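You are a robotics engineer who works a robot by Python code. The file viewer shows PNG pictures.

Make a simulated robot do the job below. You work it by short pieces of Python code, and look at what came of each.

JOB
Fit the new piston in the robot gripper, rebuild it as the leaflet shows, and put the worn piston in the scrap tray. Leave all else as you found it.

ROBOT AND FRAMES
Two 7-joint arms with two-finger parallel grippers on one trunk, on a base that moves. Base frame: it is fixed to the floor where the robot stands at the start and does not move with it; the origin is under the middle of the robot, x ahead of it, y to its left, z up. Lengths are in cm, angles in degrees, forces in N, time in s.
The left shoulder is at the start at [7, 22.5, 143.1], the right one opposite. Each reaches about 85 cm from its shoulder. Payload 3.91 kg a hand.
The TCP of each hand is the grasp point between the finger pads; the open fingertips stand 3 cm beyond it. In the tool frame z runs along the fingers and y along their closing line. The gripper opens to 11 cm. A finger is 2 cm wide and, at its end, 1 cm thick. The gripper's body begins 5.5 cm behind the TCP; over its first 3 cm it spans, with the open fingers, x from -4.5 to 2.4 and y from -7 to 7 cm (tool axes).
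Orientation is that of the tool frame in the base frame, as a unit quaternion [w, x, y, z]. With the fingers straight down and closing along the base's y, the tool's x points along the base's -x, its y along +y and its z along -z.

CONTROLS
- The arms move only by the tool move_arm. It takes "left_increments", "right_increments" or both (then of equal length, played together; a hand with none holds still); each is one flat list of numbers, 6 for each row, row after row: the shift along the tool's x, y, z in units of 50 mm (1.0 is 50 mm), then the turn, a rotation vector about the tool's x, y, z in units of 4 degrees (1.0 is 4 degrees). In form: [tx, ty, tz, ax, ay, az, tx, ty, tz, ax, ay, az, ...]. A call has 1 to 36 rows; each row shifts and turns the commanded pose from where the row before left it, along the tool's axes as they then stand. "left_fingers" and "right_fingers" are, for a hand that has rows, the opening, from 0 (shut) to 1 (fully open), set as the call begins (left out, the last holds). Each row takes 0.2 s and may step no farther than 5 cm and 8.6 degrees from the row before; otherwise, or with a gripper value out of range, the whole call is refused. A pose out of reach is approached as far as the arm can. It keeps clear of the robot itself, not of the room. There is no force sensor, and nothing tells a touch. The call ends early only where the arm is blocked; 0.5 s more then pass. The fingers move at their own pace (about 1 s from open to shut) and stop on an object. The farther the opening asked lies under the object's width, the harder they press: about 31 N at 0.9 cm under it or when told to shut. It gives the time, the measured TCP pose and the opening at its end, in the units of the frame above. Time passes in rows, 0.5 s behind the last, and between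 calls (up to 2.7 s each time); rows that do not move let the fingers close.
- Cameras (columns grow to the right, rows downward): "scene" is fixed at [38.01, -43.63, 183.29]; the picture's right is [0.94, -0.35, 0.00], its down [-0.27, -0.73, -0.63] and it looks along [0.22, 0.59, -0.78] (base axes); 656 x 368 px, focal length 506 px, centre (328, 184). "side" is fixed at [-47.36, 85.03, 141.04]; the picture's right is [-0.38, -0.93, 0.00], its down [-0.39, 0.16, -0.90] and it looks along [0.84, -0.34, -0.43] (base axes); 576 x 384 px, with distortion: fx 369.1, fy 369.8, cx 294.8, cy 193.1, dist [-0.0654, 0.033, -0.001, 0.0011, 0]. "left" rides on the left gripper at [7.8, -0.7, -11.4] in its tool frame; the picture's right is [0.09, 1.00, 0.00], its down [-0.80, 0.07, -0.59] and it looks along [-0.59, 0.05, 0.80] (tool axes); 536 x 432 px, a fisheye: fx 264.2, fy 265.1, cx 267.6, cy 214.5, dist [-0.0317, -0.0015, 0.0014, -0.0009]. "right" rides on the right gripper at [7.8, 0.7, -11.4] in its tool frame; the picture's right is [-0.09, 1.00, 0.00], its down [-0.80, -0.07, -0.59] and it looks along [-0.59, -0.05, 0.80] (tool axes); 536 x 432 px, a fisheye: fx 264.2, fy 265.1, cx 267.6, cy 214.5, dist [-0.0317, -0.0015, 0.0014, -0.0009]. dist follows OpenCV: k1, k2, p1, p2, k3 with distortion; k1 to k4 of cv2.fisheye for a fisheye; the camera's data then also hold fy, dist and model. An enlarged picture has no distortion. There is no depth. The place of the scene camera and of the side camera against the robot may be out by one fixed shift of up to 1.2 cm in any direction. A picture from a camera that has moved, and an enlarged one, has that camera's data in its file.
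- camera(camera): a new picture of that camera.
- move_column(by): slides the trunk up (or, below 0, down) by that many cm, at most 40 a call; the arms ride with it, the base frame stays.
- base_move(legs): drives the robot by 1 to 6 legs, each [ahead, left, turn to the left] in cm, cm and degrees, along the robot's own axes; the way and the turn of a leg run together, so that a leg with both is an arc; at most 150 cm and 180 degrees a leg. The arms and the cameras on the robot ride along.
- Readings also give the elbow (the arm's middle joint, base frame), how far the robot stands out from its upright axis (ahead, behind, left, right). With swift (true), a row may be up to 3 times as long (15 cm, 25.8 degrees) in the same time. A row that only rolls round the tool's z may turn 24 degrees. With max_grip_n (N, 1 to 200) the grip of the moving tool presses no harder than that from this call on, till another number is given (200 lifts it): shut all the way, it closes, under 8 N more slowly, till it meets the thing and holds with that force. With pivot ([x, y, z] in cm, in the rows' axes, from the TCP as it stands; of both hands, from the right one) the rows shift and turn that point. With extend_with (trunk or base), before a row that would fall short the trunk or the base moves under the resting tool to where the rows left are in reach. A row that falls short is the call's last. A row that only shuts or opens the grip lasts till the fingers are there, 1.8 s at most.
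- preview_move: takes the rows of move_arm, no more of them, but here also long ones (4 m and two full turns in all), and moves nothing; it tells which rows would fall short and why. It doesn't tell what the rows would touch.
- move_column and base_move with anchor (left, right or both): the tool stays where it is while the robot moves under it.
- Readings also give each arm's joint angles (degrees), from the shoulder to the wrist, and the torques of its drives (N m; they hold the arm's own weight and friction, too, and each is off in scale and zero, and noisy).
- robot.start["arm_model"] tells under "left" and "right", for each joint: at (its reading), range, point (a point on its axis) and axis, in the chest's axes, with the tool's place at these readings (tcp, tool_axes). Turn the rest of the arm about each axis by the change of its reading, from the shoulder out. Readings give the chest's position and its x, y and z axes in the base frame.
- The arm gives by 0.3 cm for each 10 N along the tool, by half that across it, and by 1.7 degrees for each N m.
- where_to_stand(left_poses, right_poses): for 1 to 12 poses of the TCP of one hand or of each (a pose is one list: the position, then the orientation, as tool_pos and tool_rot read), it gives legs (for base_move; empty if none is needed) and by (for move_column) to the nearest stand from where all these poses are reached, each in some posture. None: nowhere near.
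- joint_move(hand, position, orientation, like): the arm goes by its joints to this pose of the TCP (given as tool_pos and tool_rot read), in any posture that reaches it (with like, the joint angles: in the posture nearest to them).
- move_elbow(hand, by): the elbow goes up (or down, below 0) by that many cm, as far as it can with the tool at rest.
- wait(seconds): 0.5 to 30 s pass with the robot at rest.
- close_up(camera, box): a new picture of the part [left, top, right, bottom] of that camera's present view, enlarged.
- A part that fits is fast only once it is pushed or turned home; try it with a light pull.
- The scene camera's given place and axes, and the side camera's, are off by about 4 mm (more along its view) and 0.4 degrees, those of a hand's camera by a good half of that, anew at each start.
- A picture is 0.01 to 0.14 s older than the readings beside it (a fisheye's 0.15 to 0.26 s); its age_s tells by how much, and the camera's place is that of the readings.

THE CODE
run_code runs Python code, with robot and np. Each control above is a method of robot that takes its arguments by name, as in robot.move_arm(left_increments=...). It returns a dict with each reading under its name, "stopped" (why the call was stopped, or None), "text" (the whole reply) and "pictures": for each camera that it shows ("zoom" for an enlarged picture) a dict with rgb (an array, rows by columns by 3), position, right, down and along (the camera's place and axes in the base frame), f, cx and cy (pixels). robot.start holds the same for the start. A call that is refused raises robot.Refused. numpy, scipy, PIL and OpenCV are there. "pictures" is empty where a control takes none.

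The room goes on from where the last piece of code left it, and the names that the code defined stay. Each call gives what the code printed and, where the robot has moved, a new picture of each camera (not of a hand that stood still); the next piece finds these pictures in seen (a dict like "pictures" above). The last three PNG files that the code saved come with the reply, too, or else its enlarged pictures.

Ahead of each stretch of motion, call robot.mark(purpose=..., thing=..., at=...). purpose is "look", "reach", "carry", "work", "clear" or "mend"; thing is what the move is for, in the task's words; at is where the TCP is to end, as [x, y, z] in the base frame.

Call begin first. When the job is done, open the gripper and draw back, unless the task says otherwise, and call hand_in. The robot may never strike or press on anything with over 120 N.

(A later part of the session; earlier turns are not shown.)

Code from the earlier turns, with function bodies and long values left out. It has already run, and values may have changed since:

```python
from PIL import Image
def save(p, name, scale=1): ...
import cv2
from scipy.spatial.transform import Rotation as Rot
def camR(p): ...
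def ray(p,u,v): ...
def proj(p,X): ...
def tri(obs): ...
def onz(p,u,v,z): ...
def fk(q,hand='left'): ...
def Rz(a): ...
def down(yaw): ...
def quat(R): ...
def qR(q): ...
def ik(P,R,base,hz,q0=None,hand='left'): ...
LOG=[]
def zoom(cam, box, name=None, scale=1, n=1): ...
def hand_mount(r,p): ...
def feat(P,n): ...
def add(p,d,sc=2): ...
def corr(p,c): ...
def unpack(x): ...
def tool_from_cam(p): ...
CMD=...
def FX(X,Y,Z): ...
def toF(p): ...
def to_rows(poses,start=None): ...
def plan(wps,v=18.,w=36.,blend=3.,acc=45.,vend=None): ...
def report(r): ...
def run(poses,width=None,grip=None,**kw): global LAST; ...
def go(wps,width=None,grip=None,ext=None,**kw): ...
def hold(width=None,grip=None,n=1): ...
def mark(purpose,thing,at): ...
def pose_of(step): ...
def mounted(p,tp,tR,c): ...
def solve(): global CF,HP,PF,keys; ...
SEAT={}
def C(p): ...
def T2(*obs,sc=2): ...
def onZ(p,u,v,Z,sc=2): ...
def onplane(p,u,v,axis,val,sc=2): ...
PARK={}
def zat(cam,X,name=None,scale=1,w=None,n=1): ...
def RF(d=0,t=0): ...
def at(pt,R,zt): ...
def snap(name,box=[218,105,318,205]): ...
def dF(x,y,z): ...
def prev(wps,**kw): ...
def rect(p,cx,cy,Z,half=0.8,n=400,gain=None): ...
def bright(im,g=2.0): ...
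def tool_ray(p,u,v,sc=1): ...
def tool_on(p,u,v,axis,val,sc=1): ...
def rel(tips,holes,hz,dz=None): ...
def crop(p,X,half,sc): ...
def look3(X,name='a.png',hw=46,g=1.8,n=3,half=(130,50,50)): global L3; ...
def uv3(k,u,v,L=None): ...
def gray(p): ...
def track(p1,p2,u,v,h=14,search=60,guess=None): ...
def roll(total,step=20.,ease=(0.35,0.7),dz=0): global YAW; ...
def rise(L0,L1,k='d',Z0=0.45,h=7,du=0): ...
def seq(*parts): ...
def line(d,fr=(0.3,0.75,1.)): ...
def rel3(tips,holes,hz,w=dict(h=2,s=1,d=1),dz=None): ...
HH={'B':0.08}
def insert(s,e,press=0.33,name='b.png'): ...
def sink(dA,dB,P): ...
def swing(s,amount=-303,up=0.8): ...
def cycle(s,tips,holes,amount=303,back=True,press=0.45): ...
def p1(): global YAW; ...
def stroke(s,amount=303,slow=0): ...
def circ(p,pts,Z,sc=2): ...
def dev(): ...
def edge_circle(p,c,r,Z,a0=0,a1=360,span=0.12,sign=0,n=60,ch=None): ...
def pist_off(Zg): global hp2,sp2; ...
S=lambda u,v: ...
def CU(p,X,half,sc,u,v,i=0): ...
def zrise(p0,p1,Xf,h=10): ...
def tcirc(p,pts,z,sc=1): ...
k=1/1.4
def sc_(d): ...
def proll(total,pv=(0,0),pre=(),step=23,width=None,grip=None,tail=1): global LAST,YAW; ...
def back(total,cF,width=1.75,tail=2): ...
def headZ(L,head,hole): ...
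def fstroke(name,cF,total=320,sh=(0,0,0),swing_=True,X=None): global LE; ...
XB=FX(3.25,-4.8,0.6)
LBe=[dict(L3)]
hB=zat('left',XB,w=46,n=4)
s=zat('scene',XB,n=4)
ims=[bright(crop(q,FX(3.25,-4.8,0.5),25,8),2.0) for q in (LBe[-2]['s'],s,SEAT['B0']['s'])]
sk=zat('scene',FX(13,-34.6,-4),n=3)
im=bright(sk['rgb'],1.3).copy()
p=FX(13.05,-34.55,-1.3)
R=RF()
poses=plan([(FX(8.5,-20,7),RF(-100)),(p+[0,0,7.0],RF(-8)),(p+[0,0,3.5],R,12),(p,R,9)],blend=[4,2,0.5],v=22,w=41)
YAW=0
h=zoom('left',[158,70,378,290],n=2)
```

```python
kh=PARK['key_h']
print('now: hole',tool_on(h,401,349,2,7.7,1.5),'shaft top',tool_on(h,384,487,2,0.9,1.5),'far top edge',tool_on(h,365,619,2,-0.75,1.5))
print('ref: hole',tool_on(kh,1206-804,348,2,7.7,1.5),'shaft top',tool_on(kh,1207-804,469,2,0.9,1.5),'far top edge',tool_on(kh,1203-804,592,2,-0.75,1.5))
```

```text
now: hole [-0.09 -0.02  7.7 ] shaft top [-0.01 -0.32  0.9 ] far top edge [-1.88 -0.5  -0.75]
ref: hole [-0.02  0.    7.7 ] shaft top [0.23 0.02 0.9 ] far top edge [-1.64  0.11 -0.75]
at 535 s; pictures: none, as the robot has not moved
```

```python
mark('reach','hex key',CMD[0]+dF(0,-0.17,0))
r=run([(CMD[0]+dF(-0.02,-0.17,0),CMD[1])]*5,width=0); assert 8.2<r['left_grip_width']<8.6
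PARK['key3']=(CMD[0].copy(),CMD[1].copy())
h=zoom('left',[158,70,378,290],n=2)
save(np.hstack([bright(h['rgb'],1.6),bright(PARK['key_h']['rgb'],1.6)]),'b.png',1.5)
tgt=FX(3.4,-4.93,12.05); R=RF(18.5)
mark('carry','hex key',FX(3.4,-4.93,11.15))
poses=plan([(CMD[0]+[0,0,4.5],RF(),10),(CMD[0]+[0,0,11],RF()),(FX(7.5,-16,14.3),RF(12)),(tgt+[0,0,2.0],R),(tgt,R,7)],blend=[0,4,4,1.0],v=20)
print(np.round([toF(a[0]) for a in poses],1))
run(poses+[poses[-1]]*2); YAW=18.5
im=look3(FX(3.25,-4.8,0.6),half=(80,30,30),g=2.4); save(im,'a.png',1.4)
```

```text
#218 t=536.7 cmdF=[ 13.03 -34.72  -1.3 ] dRead=[-0.1   0.01  0.14] dCam=[-0.17 -0.05  0.14] dRot=[-0.01  0.08 -0.03] w=8.43 q=[ 67  19 -90  44 -69 -10  60] tq=[19.17  0.47  4.88  1.6  -0.05 -0.1  -0.03] cz=140.76 
[[ 13.  -34.7  -0.5]
 [ 13.  -34.7   1.5]
 [ 13.  -34.7   3.4]
 [ 13.  -34.7   6.4]
 [ 12.7 -33.7   9.4]
 [ 11.8 -30.6  10.7]
 [ 10.7 -26.9  11.6]
 [  9.7 -23.3  12.5]
 [  8.6 -19.7  13.4]
 [  7.5 -16.1  14. ]
 [  6.2 -12.4  14.2]
 [  4.9  -9.   14.1]
 [  3.9  -6.4  14.1]
 [  3.5  -5.1  13.7]
 [  3.4  -4.9  12.6]
 [  3.4  -4.9  12. ]]
#219 t=541.0 cmdF=[ 3.4  -4.93 12.05] dRead=[-0.18 -0.04  0.12] dCam=[-0.07  0.1   0.02] dRot=[-0.13  0.07  0.05] w=8.43 q=[  94   89 -112  123  -75   -9   88] tq=[ 5.58 -0.36  6.34  1.6  -0.02 -0.1  -0.04] cz=140.67
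at 541 s; pictures: scene, left, side, b.png, a.png
```

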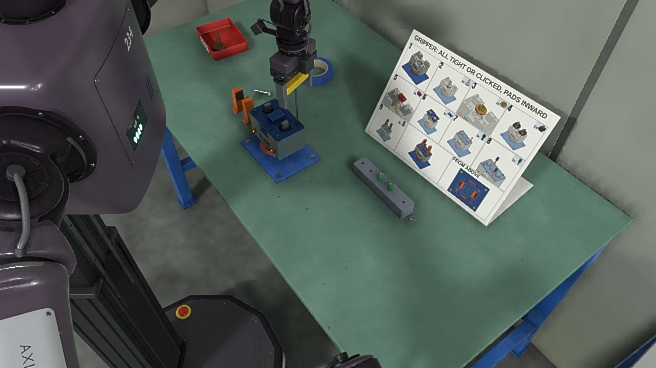

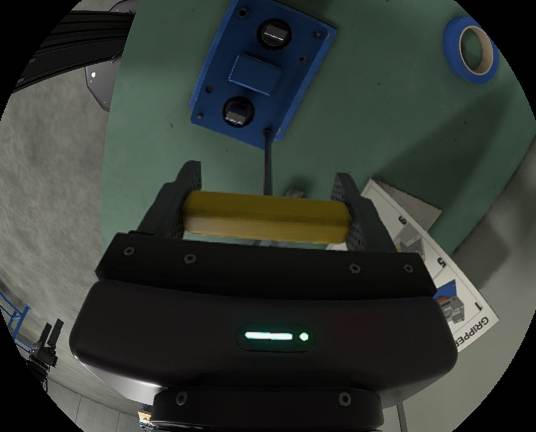

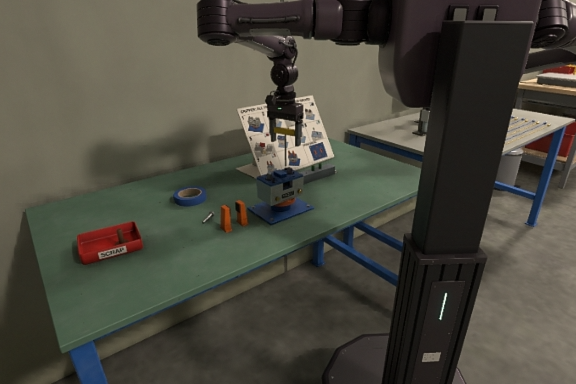

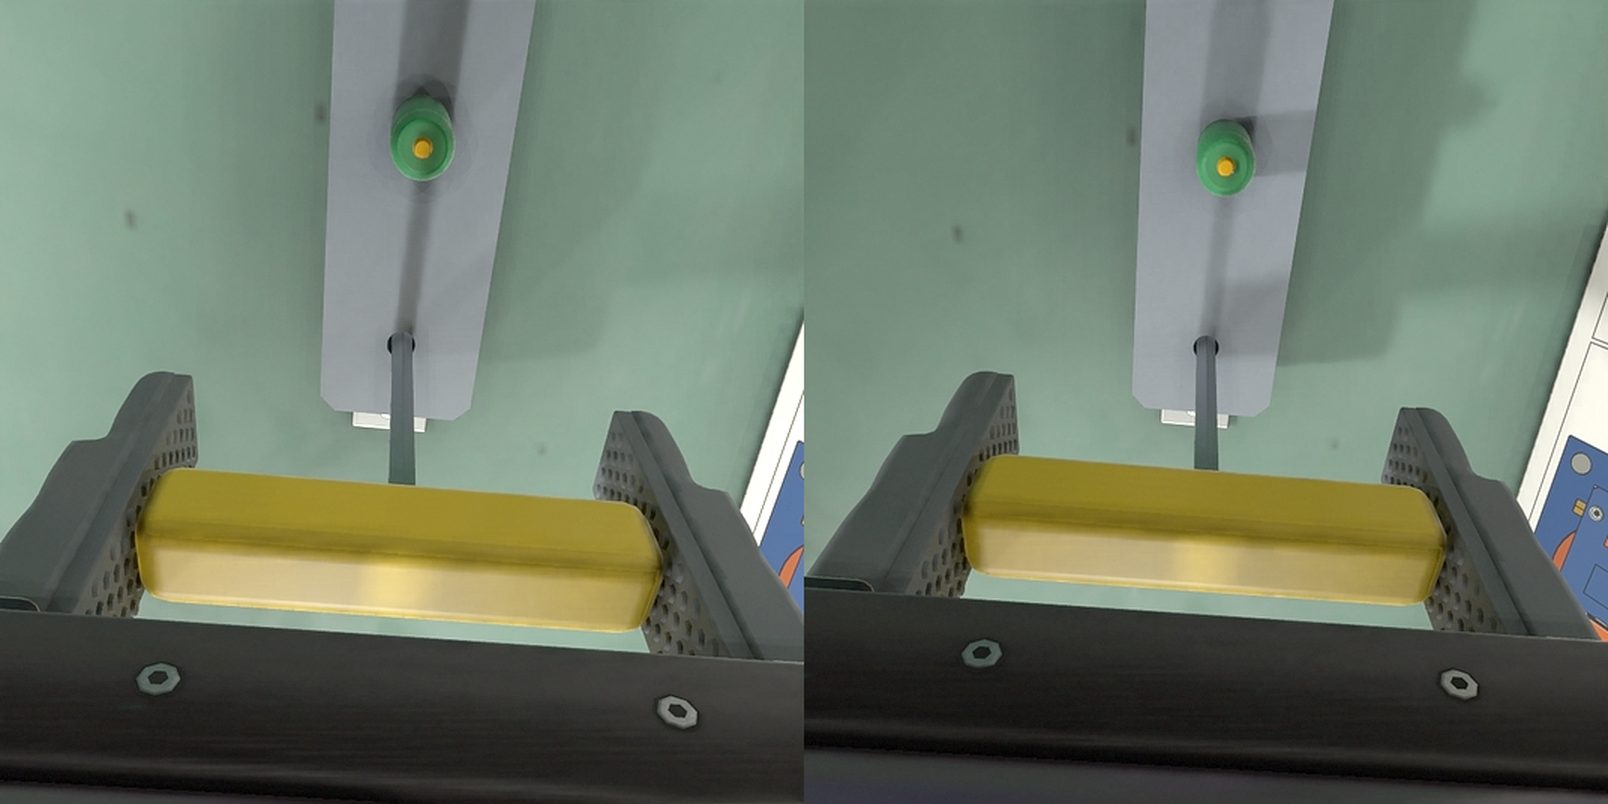

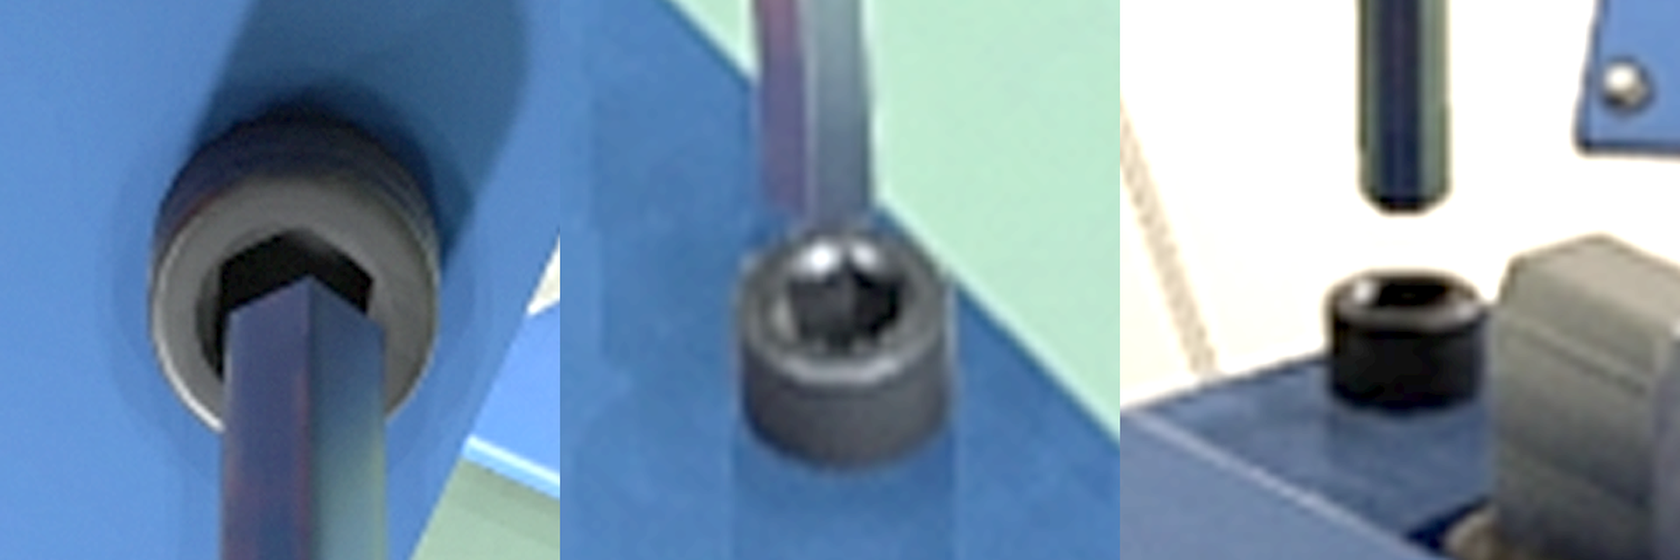

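```python
e1=rel3(sc_(dict(s=(818,196),d=(1405,202))),sc_(dict(s=(842,304),d=(1406,300))),0.52); print(e1)
e=rel3(sc_(dict(h=(307,358),s=(818,196),d=(1405,202))),sc_(dict(h=(295,307),s=(842,304),d=(1406,300))),0.52); print(e)
e=e[0]; assert np.abs(e[:2]).max()<0.25
print('tip in tool',tool_on(L3['h'],*uv3('h',307*k,358*k),2,11.15))
dA=zat('side',CMD[0]-[0,0,5],n=2)
im=insert('B',e,press=0.42,name=None); save(bright(im,1.2),'a.png',1.4)
dB=zat('side',CMD[0]-[0,0,5],n=2)
P=CMD[0]+[0,0,-2.2]; sk=[sink(dA,dB,P+CMD[1][:,1]*j) for j in (4.6,-4.6)]; print(sk, 'depth',-max(sk,key=lambda a:a[1])[0][2]-e[2]); print(HH)
```

```text
(array([-0.06,  0.04,  0.66]), array([ 0.,  0.,  0., -0., -0., -0.]))
(array([0.  , 0.06, 0.64]), array([-0.03, -0.01, -0.  ,  0.04, -0.01,  0.01,  0.03,  0.04, -0.01]))
tip in tool [ 0.02  0.   11.15]
#220 t=542.0 cmdF=[ 3.4  -4.99 10.99] dRead=[-0.26 -0.07  0.66] dCam=[-0.18 -0.09  0.6 ] dRot=[-0.04 -0.31  0.06] w=8.43 q=[  93   88 -112  122  -74  -10   88] tq=[ 2.   -0.63  2.97  0.96  0.22  0.23 -0.01] cz=140.61 
[(array([-0.  , -0.2 , -0.57]), 0.95), (array([ 0.  , -0.19, -0.62]), 0.98)] depth -0.01955103881927933
{'B': np.float64(0.5222331466711481), 'A': np.float64(0.5041666666666667)}
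at 542 s; pictures: scene, left, side, a.png
```

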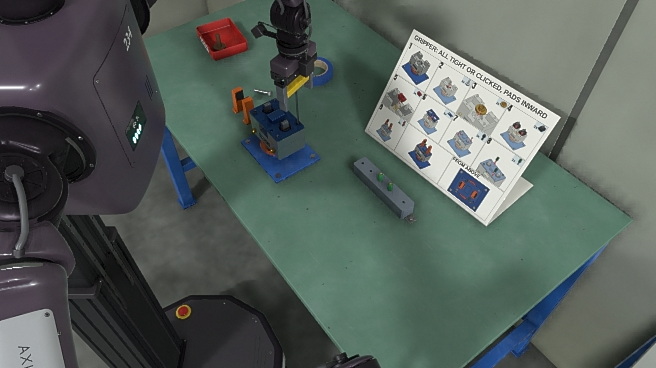

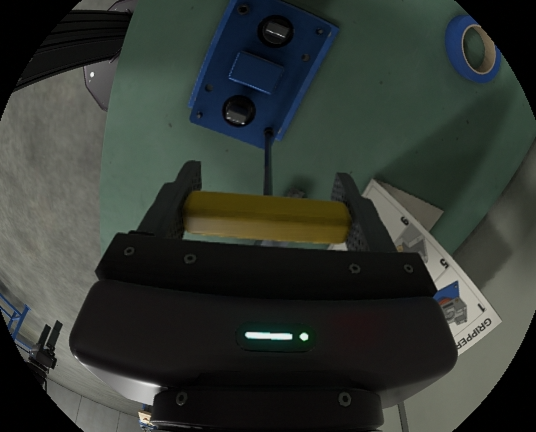

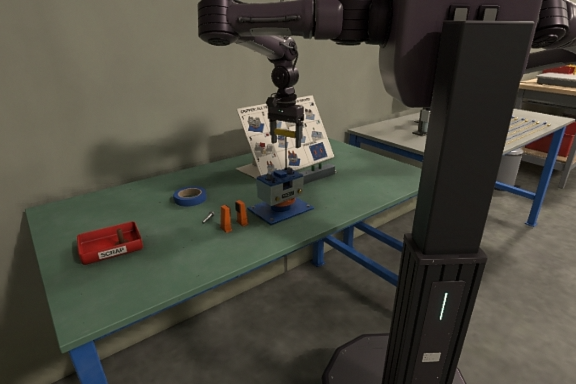

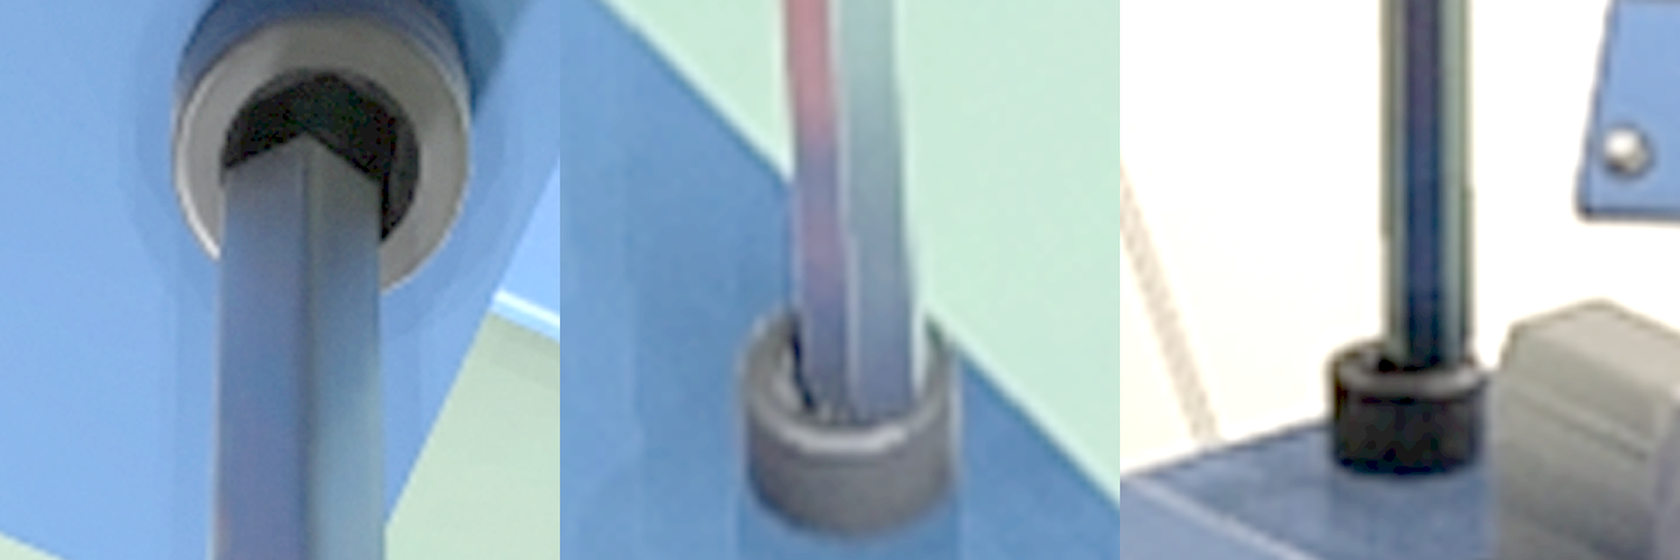

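```python
HH['A']=HH['B']=0.0
e=rel3(sc_(dict(h=(303,212),s=(861,389),d=(1429,368))),sc_(dict(h=(322,160),s=(849,374),d=(1407,366))),0.52,dz=0); print(e)
e=e[0]; assert np.abs(e[:2]).max()<0.25
mark('mend','hex key',CMD[0]+dF(-e[0],-e[1],0.7))
run([(CMD[0]+dF(0,0,0.4),CMD[1]),(CMD[0]+dF(-e[0]*.5,-e[1]*.5,0.7),CMD[1])]+[(CMD[0]+dF(-e[0],-e[1],0.75),CMD[1])]*3)
im=look3(FX(3.25,-4.8,0.6),half=(80,30,30),g=2.4); save(im,'a.png',1.4)
```

```text
(array([ 0.  , -0.17, -0.  ]), array([-0.02,  0.02, -0.01,  0.02, -0.04, -0.02,  0.01, -0.01,  0.04, -0.  ]))
#221 t=543.1 cmdF=[ 3.4  -4.82 11.74] dRead=[-0.22 -0.06  0.08] dCam=[-0.14 -0.16  0.07] dRot=[-0.14  0.17  0.02] w=8.43 q=[  94   88 -111  123  -75   -9   88] tq=[ 5.71 -0.32  6.2   1.49  0.02 -0.07 -0.02] cz=140.63
at 543 s; pictures: scene, side, a.png
```

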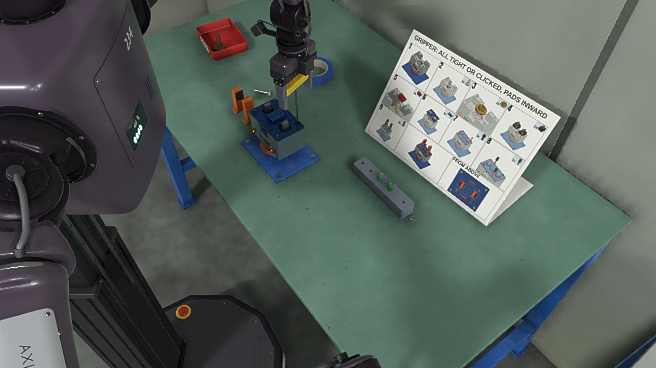

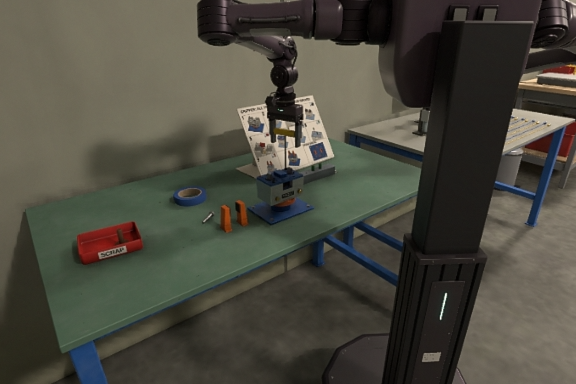

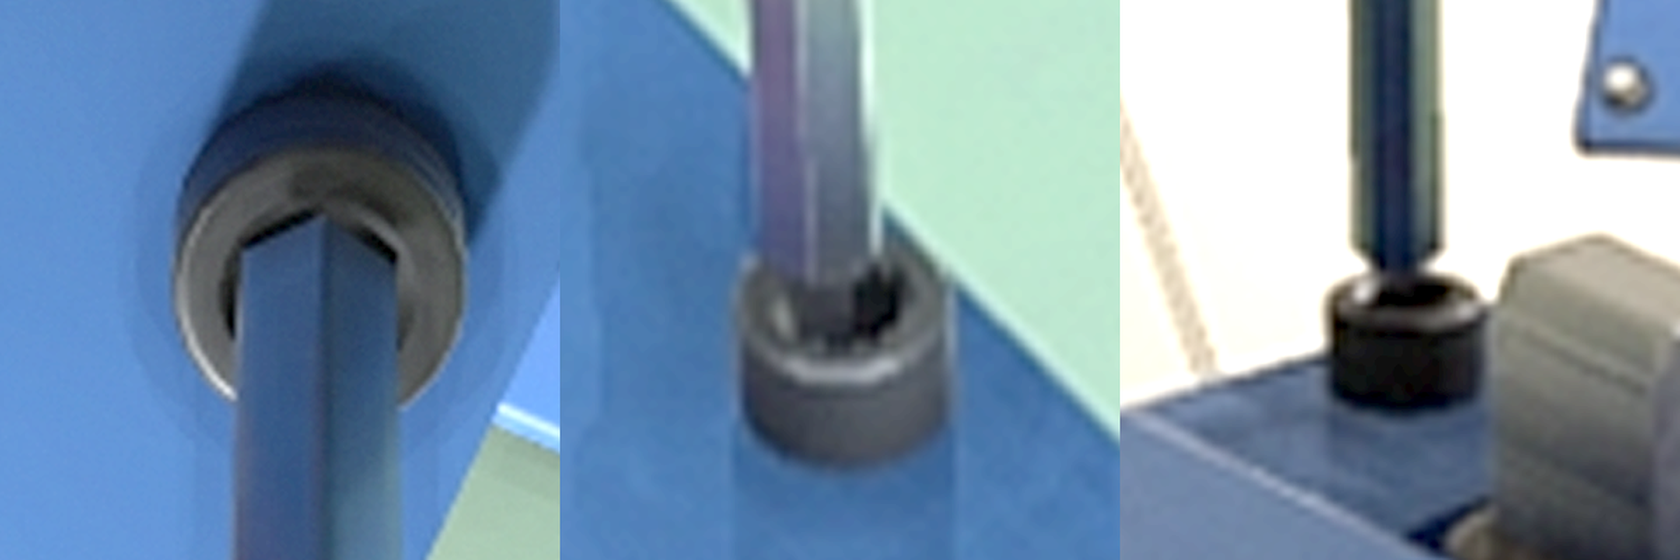

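```python
e=rel3(sc_(dict(h=(319,292),s=(820,262),d=(1398,259))),sc_(dict(h=(320,282),s=(842,304),d=(1406,300))),0.52); print(e)
dA=zat('side',CMD[0]-[0,0,5],n=2); eK=e[0]
mark('work','far cover screw',CMD[0]+dF(0.03,-0.04,-0.7))
run([(CMD[0]+dF(0.03,-0.04,-z),CMD[1]) for z in (0.15,0.35,0.5,0.5,0.5)])
im=look3(FX(3.25,-4.8,0.6),half=(80,30,30),g=2.4); save(im,'a.png',1.4)
dB=zat('side',CMD[0]-[0,0,5],n=2)
P=CMD[0]+[0,0,-2.2]; sk=[sink(dA,dB,P+CMD[1][:,1]*j) for j in (4.6,-4.6)]; print(sk, 'depth',-max(sk,key=lambda a:a[1])[0][2]-eK[2])
```

```text
(array([-0.03,  0.06,  0.27]), array([-0.01,  0.  , -0.  ,  0.03,  0.  ,  0.02, -0.02, -0.01, -0.01]))
#222 t=544.2 cmdF=[ 3.43 -4.86 11.24] dRead=[-0.15 -0.11  0.23] dCam=[-0.16 -0.01  0.15] dRot=[-0.03  0.03 -0.01] w=8.43 q=[  93   88 -112  122  -74  -10   88] tq=[ 5.5   0.59  6.37  1.35 -0.05  0.01 -0.05] cz=140.63 
[(array([ 0.  , -0.06, -0.48]), 0.95), (array([-0.  , -0.06, -0.49]), 0.98)] depth 0.21633344367626062
at 544 s; pictures: scene, left, side, a.png
```

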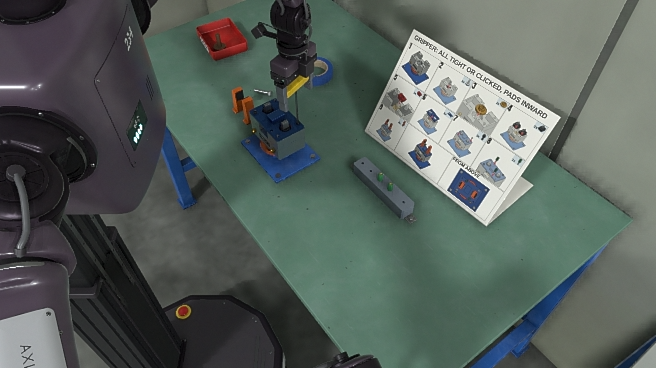

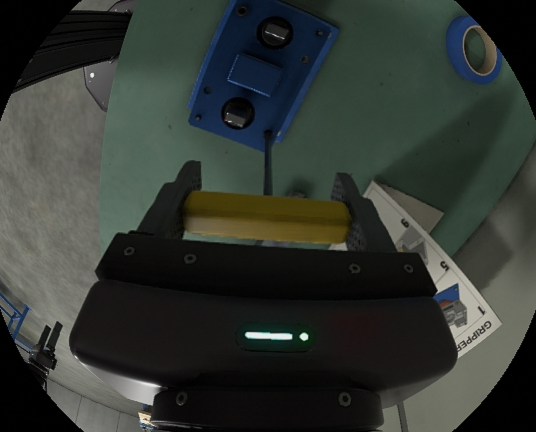

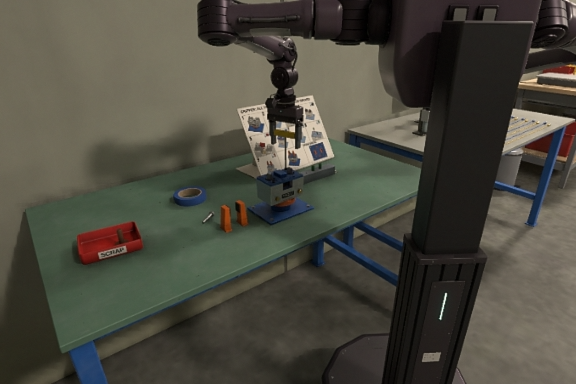

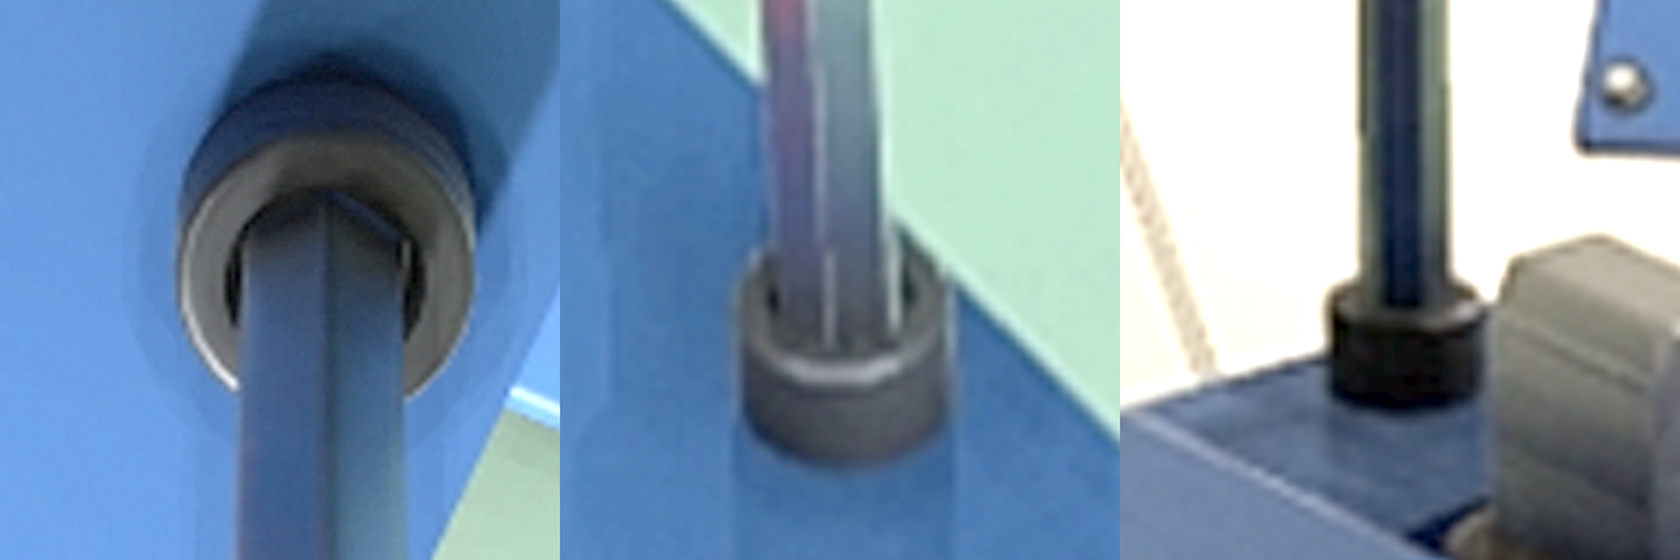

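```python
def headdrop(L0,X,n=8):
    out={}
    for kk,cam in (('s','scene'),('d','side')):
        p1=zat(cam,L0['X'],n=n); p0=L0[kk]
        # patch on the front face of the head
        Xf=toF(X); cpos=toF(C(p0)['position']); dirn=(cpos-Xf)[:2]; dirn/=np.linalg.norm(dirn)
        P=FX(Xf[0]+dirn[0]*0.48,Xf[1]+dirn[1]*0.48,0.2); u,v=proj(C(p0),P)[0]
        pr=[proj(C(p0),P+[0,0,z])[0][1] for z in (0,0.1)]; sc=(pr[0]-pr[1])/0.1
        a=cv2.cvtColor(p0['rgb'],cv2.COLOR_RGB2GRAY).astype(np.float32); b=cv2.cvtColor(p1['rgb'],cv2.COLOR_RGB2GRAY).astype(np.float32)
        du,dv=p1['cx']-p0['cx'],p1['cy']-p0['cy']
        xs=np.arange(-4,4.1,1.); ys=np.arange(-9,9.01,0.1)
        def prof(im,u,v):
            XX,YY=np.meshgrid(u+xs-.5,v+ys-.5); return cv2.remap(im,XX.astype(np.float32),YY.astype(np.float32),cv2.INTER_CUBIC).mean(1)
        A=prof(a,u,v); B=prof(b,u+du,v+dv); out[kk]=(A,B,ys,sc)
    return out
o=headdrop(SEAT['B0'],FX(3.25,-4.8,0.5))
import PIL.ImageDraw as ID
im=Image.new('RGB',(1200,500),'white'); dr=ID.Draw(im)
for j,kk in enumerate('sd'):
    A,B,ys,sc=o[kk]; m=max(A.max(),B.max())
    for P_,col in ((A,'blue'),(B,'red')): dr.line([(j*600+20+(y+9)*30,480-v/m*450) for y,v in zip(ys,P_)],fill=col)
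    print(kk,'px/cm',sc)
im.save('a.png')
```

```text
s px/cm 17.463513039697318
d px/cm 16.55091521394752
at 544 s; pictures: a.png
```

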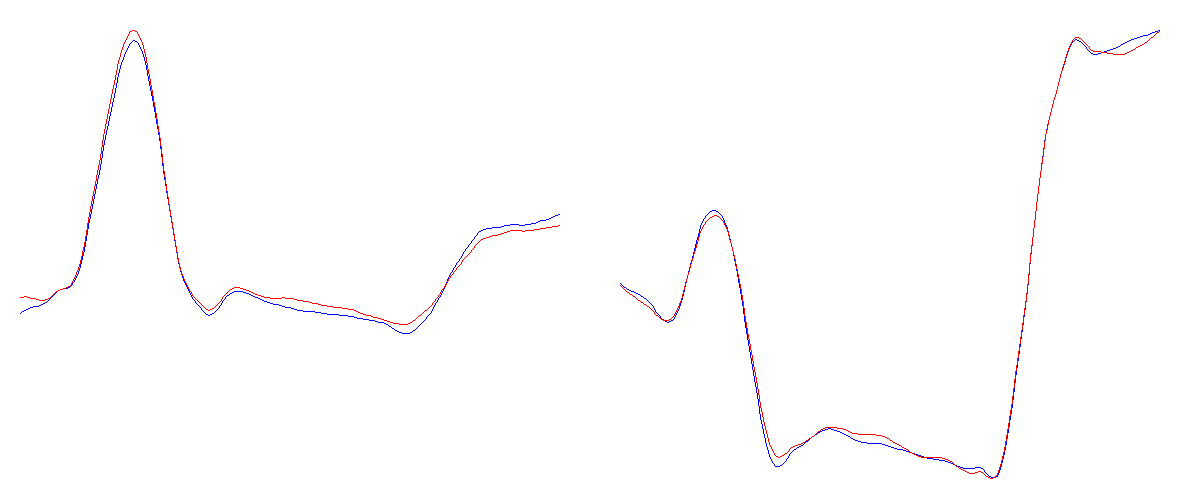

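```python
def tstep(a,pre=(),n=2):
    """turn clockwise by a degrees"""
    global YAW
    ps=[(CMD[0]+dF(*q),CMD[1]) for q in pre]; p1=ps[-1][0] if ps else CMD[0]
    ps+=[(p1,CMD[1]@Rot.from_euler('z',a*(i+1)/n,degrees=True).as_matrix()) for i in range(n)]
    r=run(ps+[ps[-1]]); YAW-=a
    q=np.array(r['left_tool_rot']); Rm=Rot.from_quat([q[1],q[2],q[3],q[0]]).as_matrix()
    lag=np.degrees(Rot.from_matrix(Rm@CMD[1].T).as_rotvec())[2]
    print('   yaw',YAW,'lag',round(lag,2),'j7',r['left_joint angles'][6],'tq7',r['left_joint torques'][6],'w',r['left_grip_width'])
    return r
def keyview(X,name='a.png'):
    im=look3(X,half=(80,30,30),g=2.4,name=None); hh=zoom('left',[158,70,378,290],n=2)
    save(np.hstack([im,cv2.resize(bright(hh['rgb'],1.6),(400,400))]),name,1.2)
mark('work','far cover screw',CMD[0]+[0,0,-0.24])
r=tstep(10,pre=[(0,0,-0.12),(0,0,-0.24)],n=3)
keyview(FX(3.25,-4.8,0.6))
```

```text
#223 t=545.5 cmdF=[ 3.43 -4.86 11.  ] dRead=[-0.31 -0.05  0.21] dCam=[-0.08  0.02  0.29] dRot=[-0.18 -0.04  0.42] w=8.43 q=[  92   88 -111  122  -73  -10   78] tq=[ 4.44  0.57  5.7   1.81 -0.33  0.06 -0.04] cz=140.63 
   yaw 8.5 lag 0.39 j7 78.1 tq7 -0.04 w 8.43
at 546 s; pictures: scene, left, side, a.png
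```

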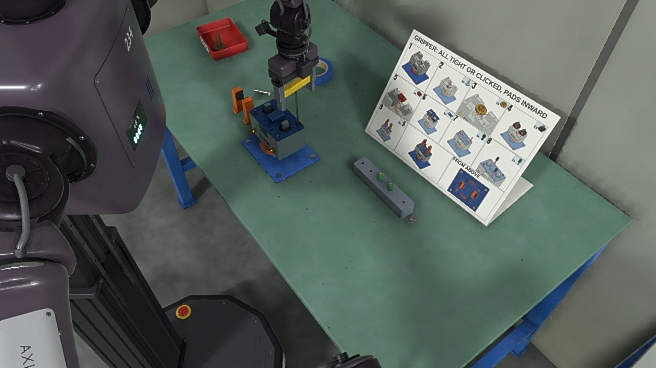

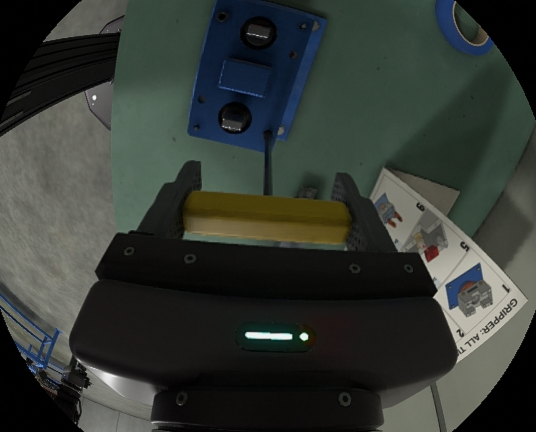

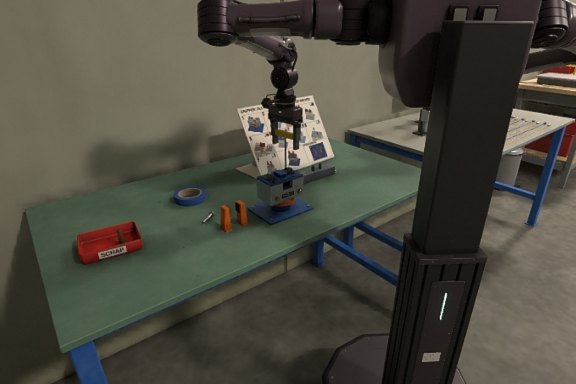

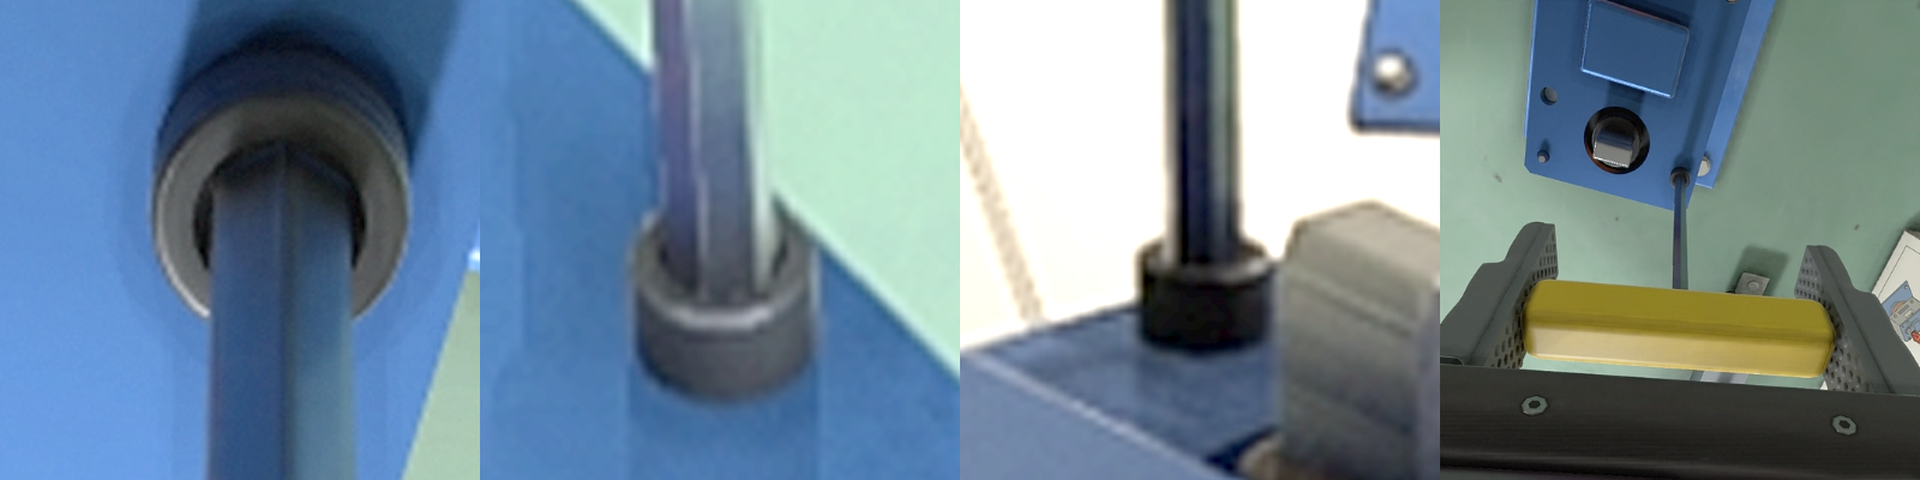

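```python
def lagof(r):
    q=np.array(r['left_tool_rot']); Rm=Rot.from_quat([q[1],q[2],q[3],q[0]]).as_matrix()
    return np.degrees(Rot.from_matrix(Rm@CMD[1].T).as_rotvec())[2]
for i in range(4):
    r=tstep(8,n=1)
    if abs(r['left_joint torques'][6])>0.22 or lagof(r)>0.9: break
keyview(FX(3.25,-4.8,0.6))
```

```text
#224 t=546.1 cmdF=[ 3.43 -4.86 11.  ] dRead=[-0.32 -0.04  0.21] dCam=[-0.19 -0.04  0.25] dRot=[-0.33 -0.07  0.26] w=8.43 q=[  92   88 -111  122  -73  -10   70] tq=[ 4.75  0.31  5.94  1.72 -0.12  0.08 -0.16] cz=140.63 
   yaw 0.5 lag 0.31 j7 69.9 tq7 -0.16 w 8.43
#225 t=546.6 cmdF=[ 3.43 -4.86 11.  ] dRead=[-0.3  -0.03  0.21] dCam=[-0.17 -0.01  0.26] dRot=[-0.31  0.08  0.43] w=8.43 q=[  91   88 -110  122  -73  -10   62] tq=[ 5.3   1.12  6.15  1.21 -0.09 -0.31 -0.19] cz=140.63 
   yaw -7.5 lag 0.38 j7 61.8 tq7 -0.19 w 8.43
#226 t=547.1 cmdF=[ 3.43 -4.86 11.  ] dRead=[-0.34 -0.06  0.21] dCam=[-0.22 -0.05  0.29] dRot=[-0.12  0.03  0.81] w=8.43 q=[  91   88 -110  122  -73  -10   55] tq=[ 5.01  0.29  6.23  1.6  -0.11 -0.43 -0.4 ] cz=140.63 
   yaw -15.5 lag 0.92 j7 54.7 tq7 -0.4 w 8.43
at 547 s; pictures: scene, left, side, a.png
```

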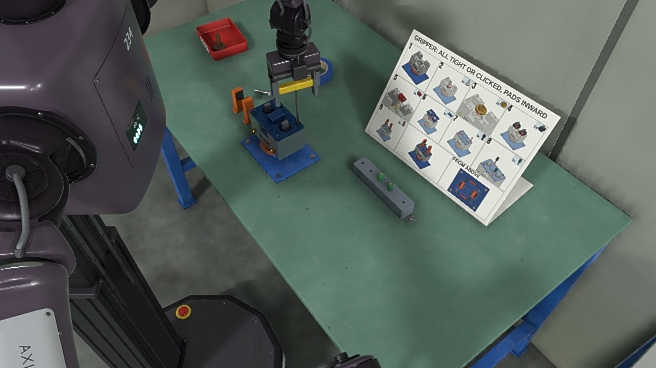

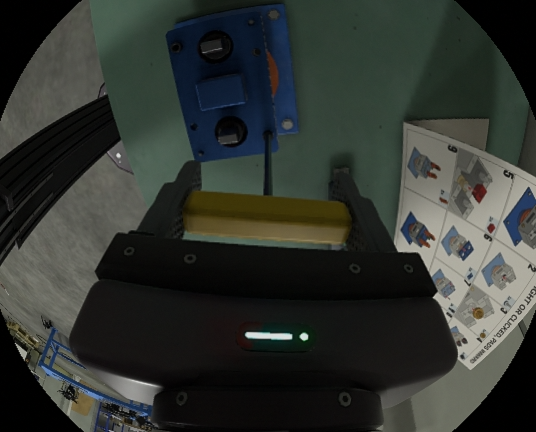

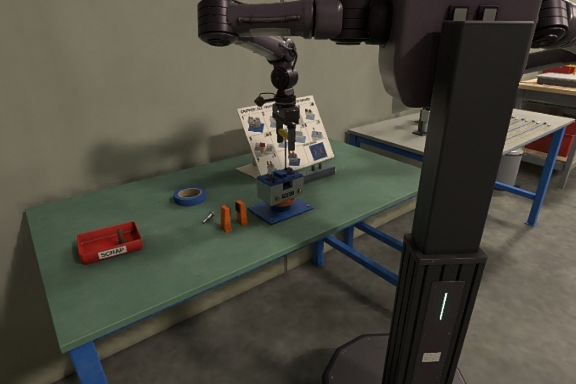

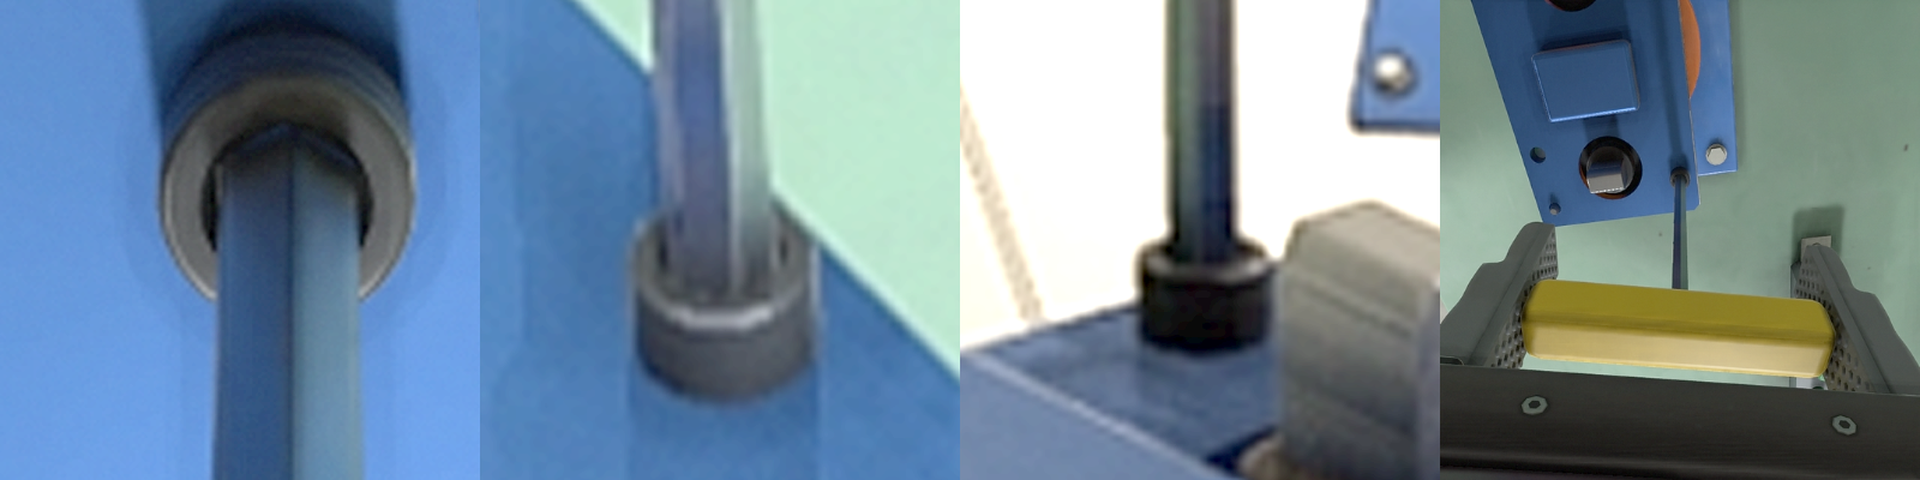

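```python
for i in range(4):
    r=tstep(5,n=1)
    if abs(r['left_joint torques'][6])>0.85 or lagof(r)>1.7: break
keyview(FX(3.25,-4.8,0.6))
```

```text
#227 t=547.6 cmdF=[ 3.43 -4.86 11.  ] dRead=[-0.34 -0.06  0.21] dCam=[-0.24 -0.16  0.24] dRot=[-0.13  0.05  0.55] w=8.43 q=[  91   88 -110  122  -73  -10   49] tq=[ 5.06  0.17  6.9   1.55 -0.09 -0.32 -0.43] cz=140.58 
   yaw -20.5 lag 0.73 j7 49.4 tq7 -0.43 w 8.43
#228 t=548.1 cmdF=[ 3.43 -4.86 11.  ] dRead=[-0.32 -0.06  0.21] dCam=[-0.14 -0.12  0.2 ] dRot=[-0.14  0.19  0.92] w=8.43 q=[  90   88 -109  122  -74  -10   45] tq=[ 5.62  0.38  6.02  1.83 -0.21 -0.28 -0.51] cz=140.58 
   yaw -25.5 lag 0.78 j7 44.6 tq7 -0.51 w 8.43
#229 t=548.6 cmdF=[ 3.43 -4.86 11.  ] dRead=[-0.35 -0.08  0.2 ] dCam=[-0.22  0.12  0.2 ] dRot=[-0.03  0.19  1.17] w=8.43 q=[  90   88 -109  122  -74  -10   40] tq=[ 4.83 -0.05  5.46  1.57 -0.12 -0.28 -0.47] cz=140.59 
   yaw -30.5 lag 1.06 j7 40.0 tq7 -0.47 w 8.43
#230 t=549.1 cmdF=[ 3.43 -4.86 11.  ] dRead=[-0.34 -0.06  0.2 ] dCam=[-0.13 -0.16  0.21] dRot=[-0.14  0.12  1.01] w=8.43 q=[  90   88 -109  122  -74  -10   35] tq=[ 4.6  -0.44  6.15  1.68 -0.07 -0.23 -0.6 ] cz=140.58 
   yaw -35.5 lag 0.99 j7 34.8 tq7 -0.6 w 8.43
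at 549 s; pictures: scene, left, side, a.png
```

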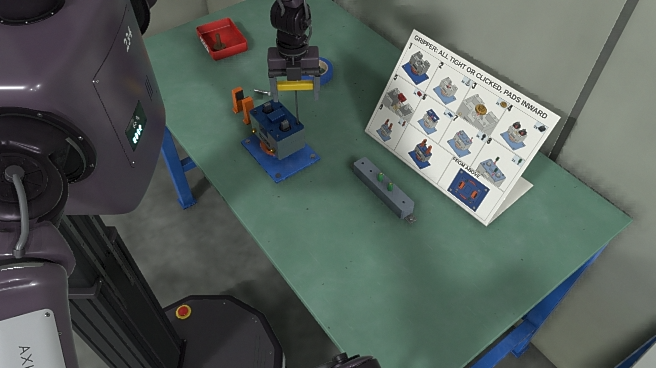

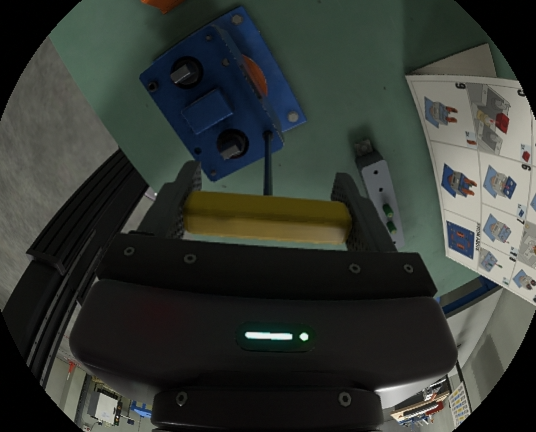

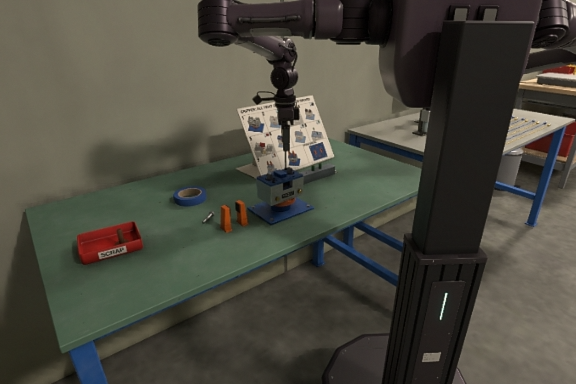

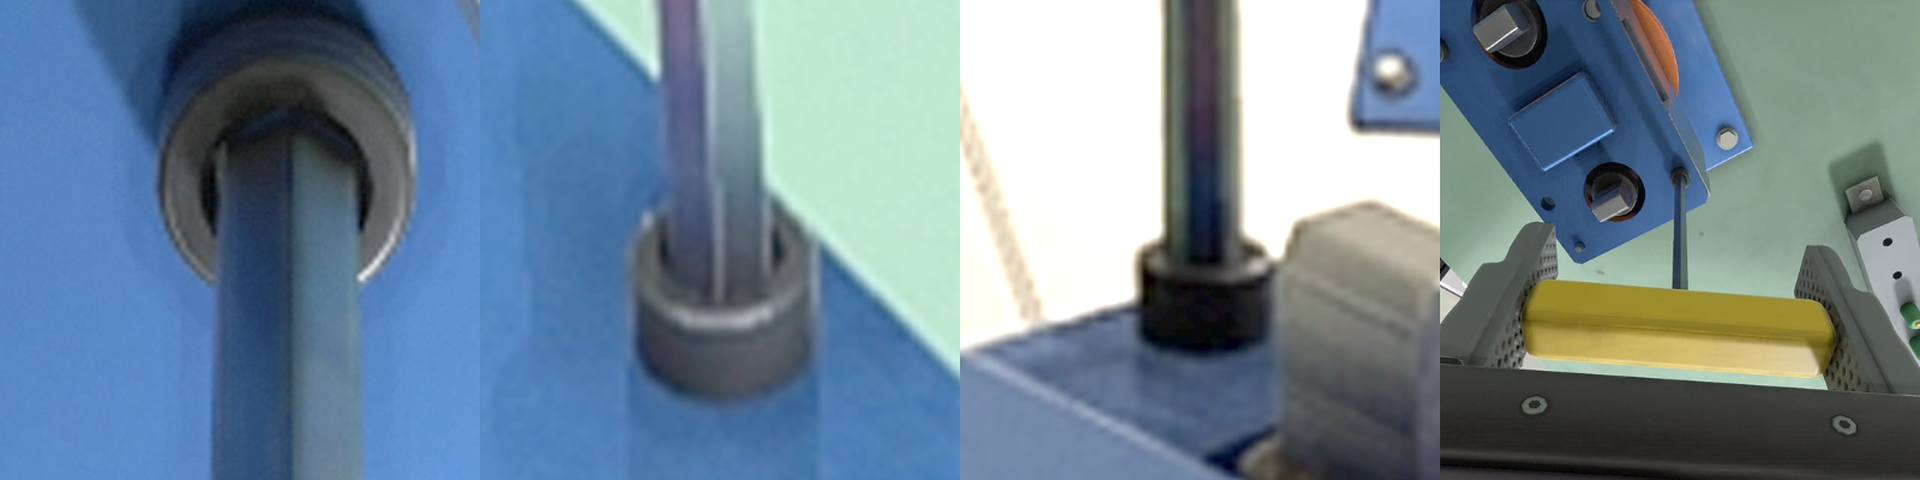

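```python
def plot_o(os_,name='a.png'):
    im=Image.new('RGB',(1200,500),'white'); dr=ID.Draw(im)
    for j,kk in enumerate('sd'):
        A=os_[0][kk][0]; ys=os_[0][kk][2]; m=max(A.max(),os_[0][kk][1].max())*1.1
        dr.line([(j*600+20+(y+9)*30,480-v/m*450) for y,v in zip(ys,A)],fill='blue')
        for o_,col in zip(os_,('red','green','black','orange')):
            B=o_[kk][1]; dr.line([(j*600+20+(y+9)*30,480-v/m*450) for y,v in zip(ys,B)],fill=col)
            sel=(ys>-7.5)&(ys<-3.5); best=[]
            for sft in np.arange(-1.5,1.5,0.01):
                Bs=np.interp(ys+sft,ys,B)[sel]; best.append((np.corrcoef(A[sel],Bs)[0,1],sft))
            c,sft=max(best); print(kk,col,'sunk below old tight by',round(sft/o_[kk][3]*3600),'deg',round(c,4))
    im.save(name)
o2=headdrop(SEAT['B0'],FX(3.25,-4.8,0.5)); plot_o([o,o2])
```

```text
s red sunk below old tight by -4 deg 1.0
s green sunk below old tight by 8 deg 0.9995
d red sunk below old tight by 4 deg 0.9999
d green sunk below old tight by 30 deg 0.9982
at 549 s; pictures: a.png
```

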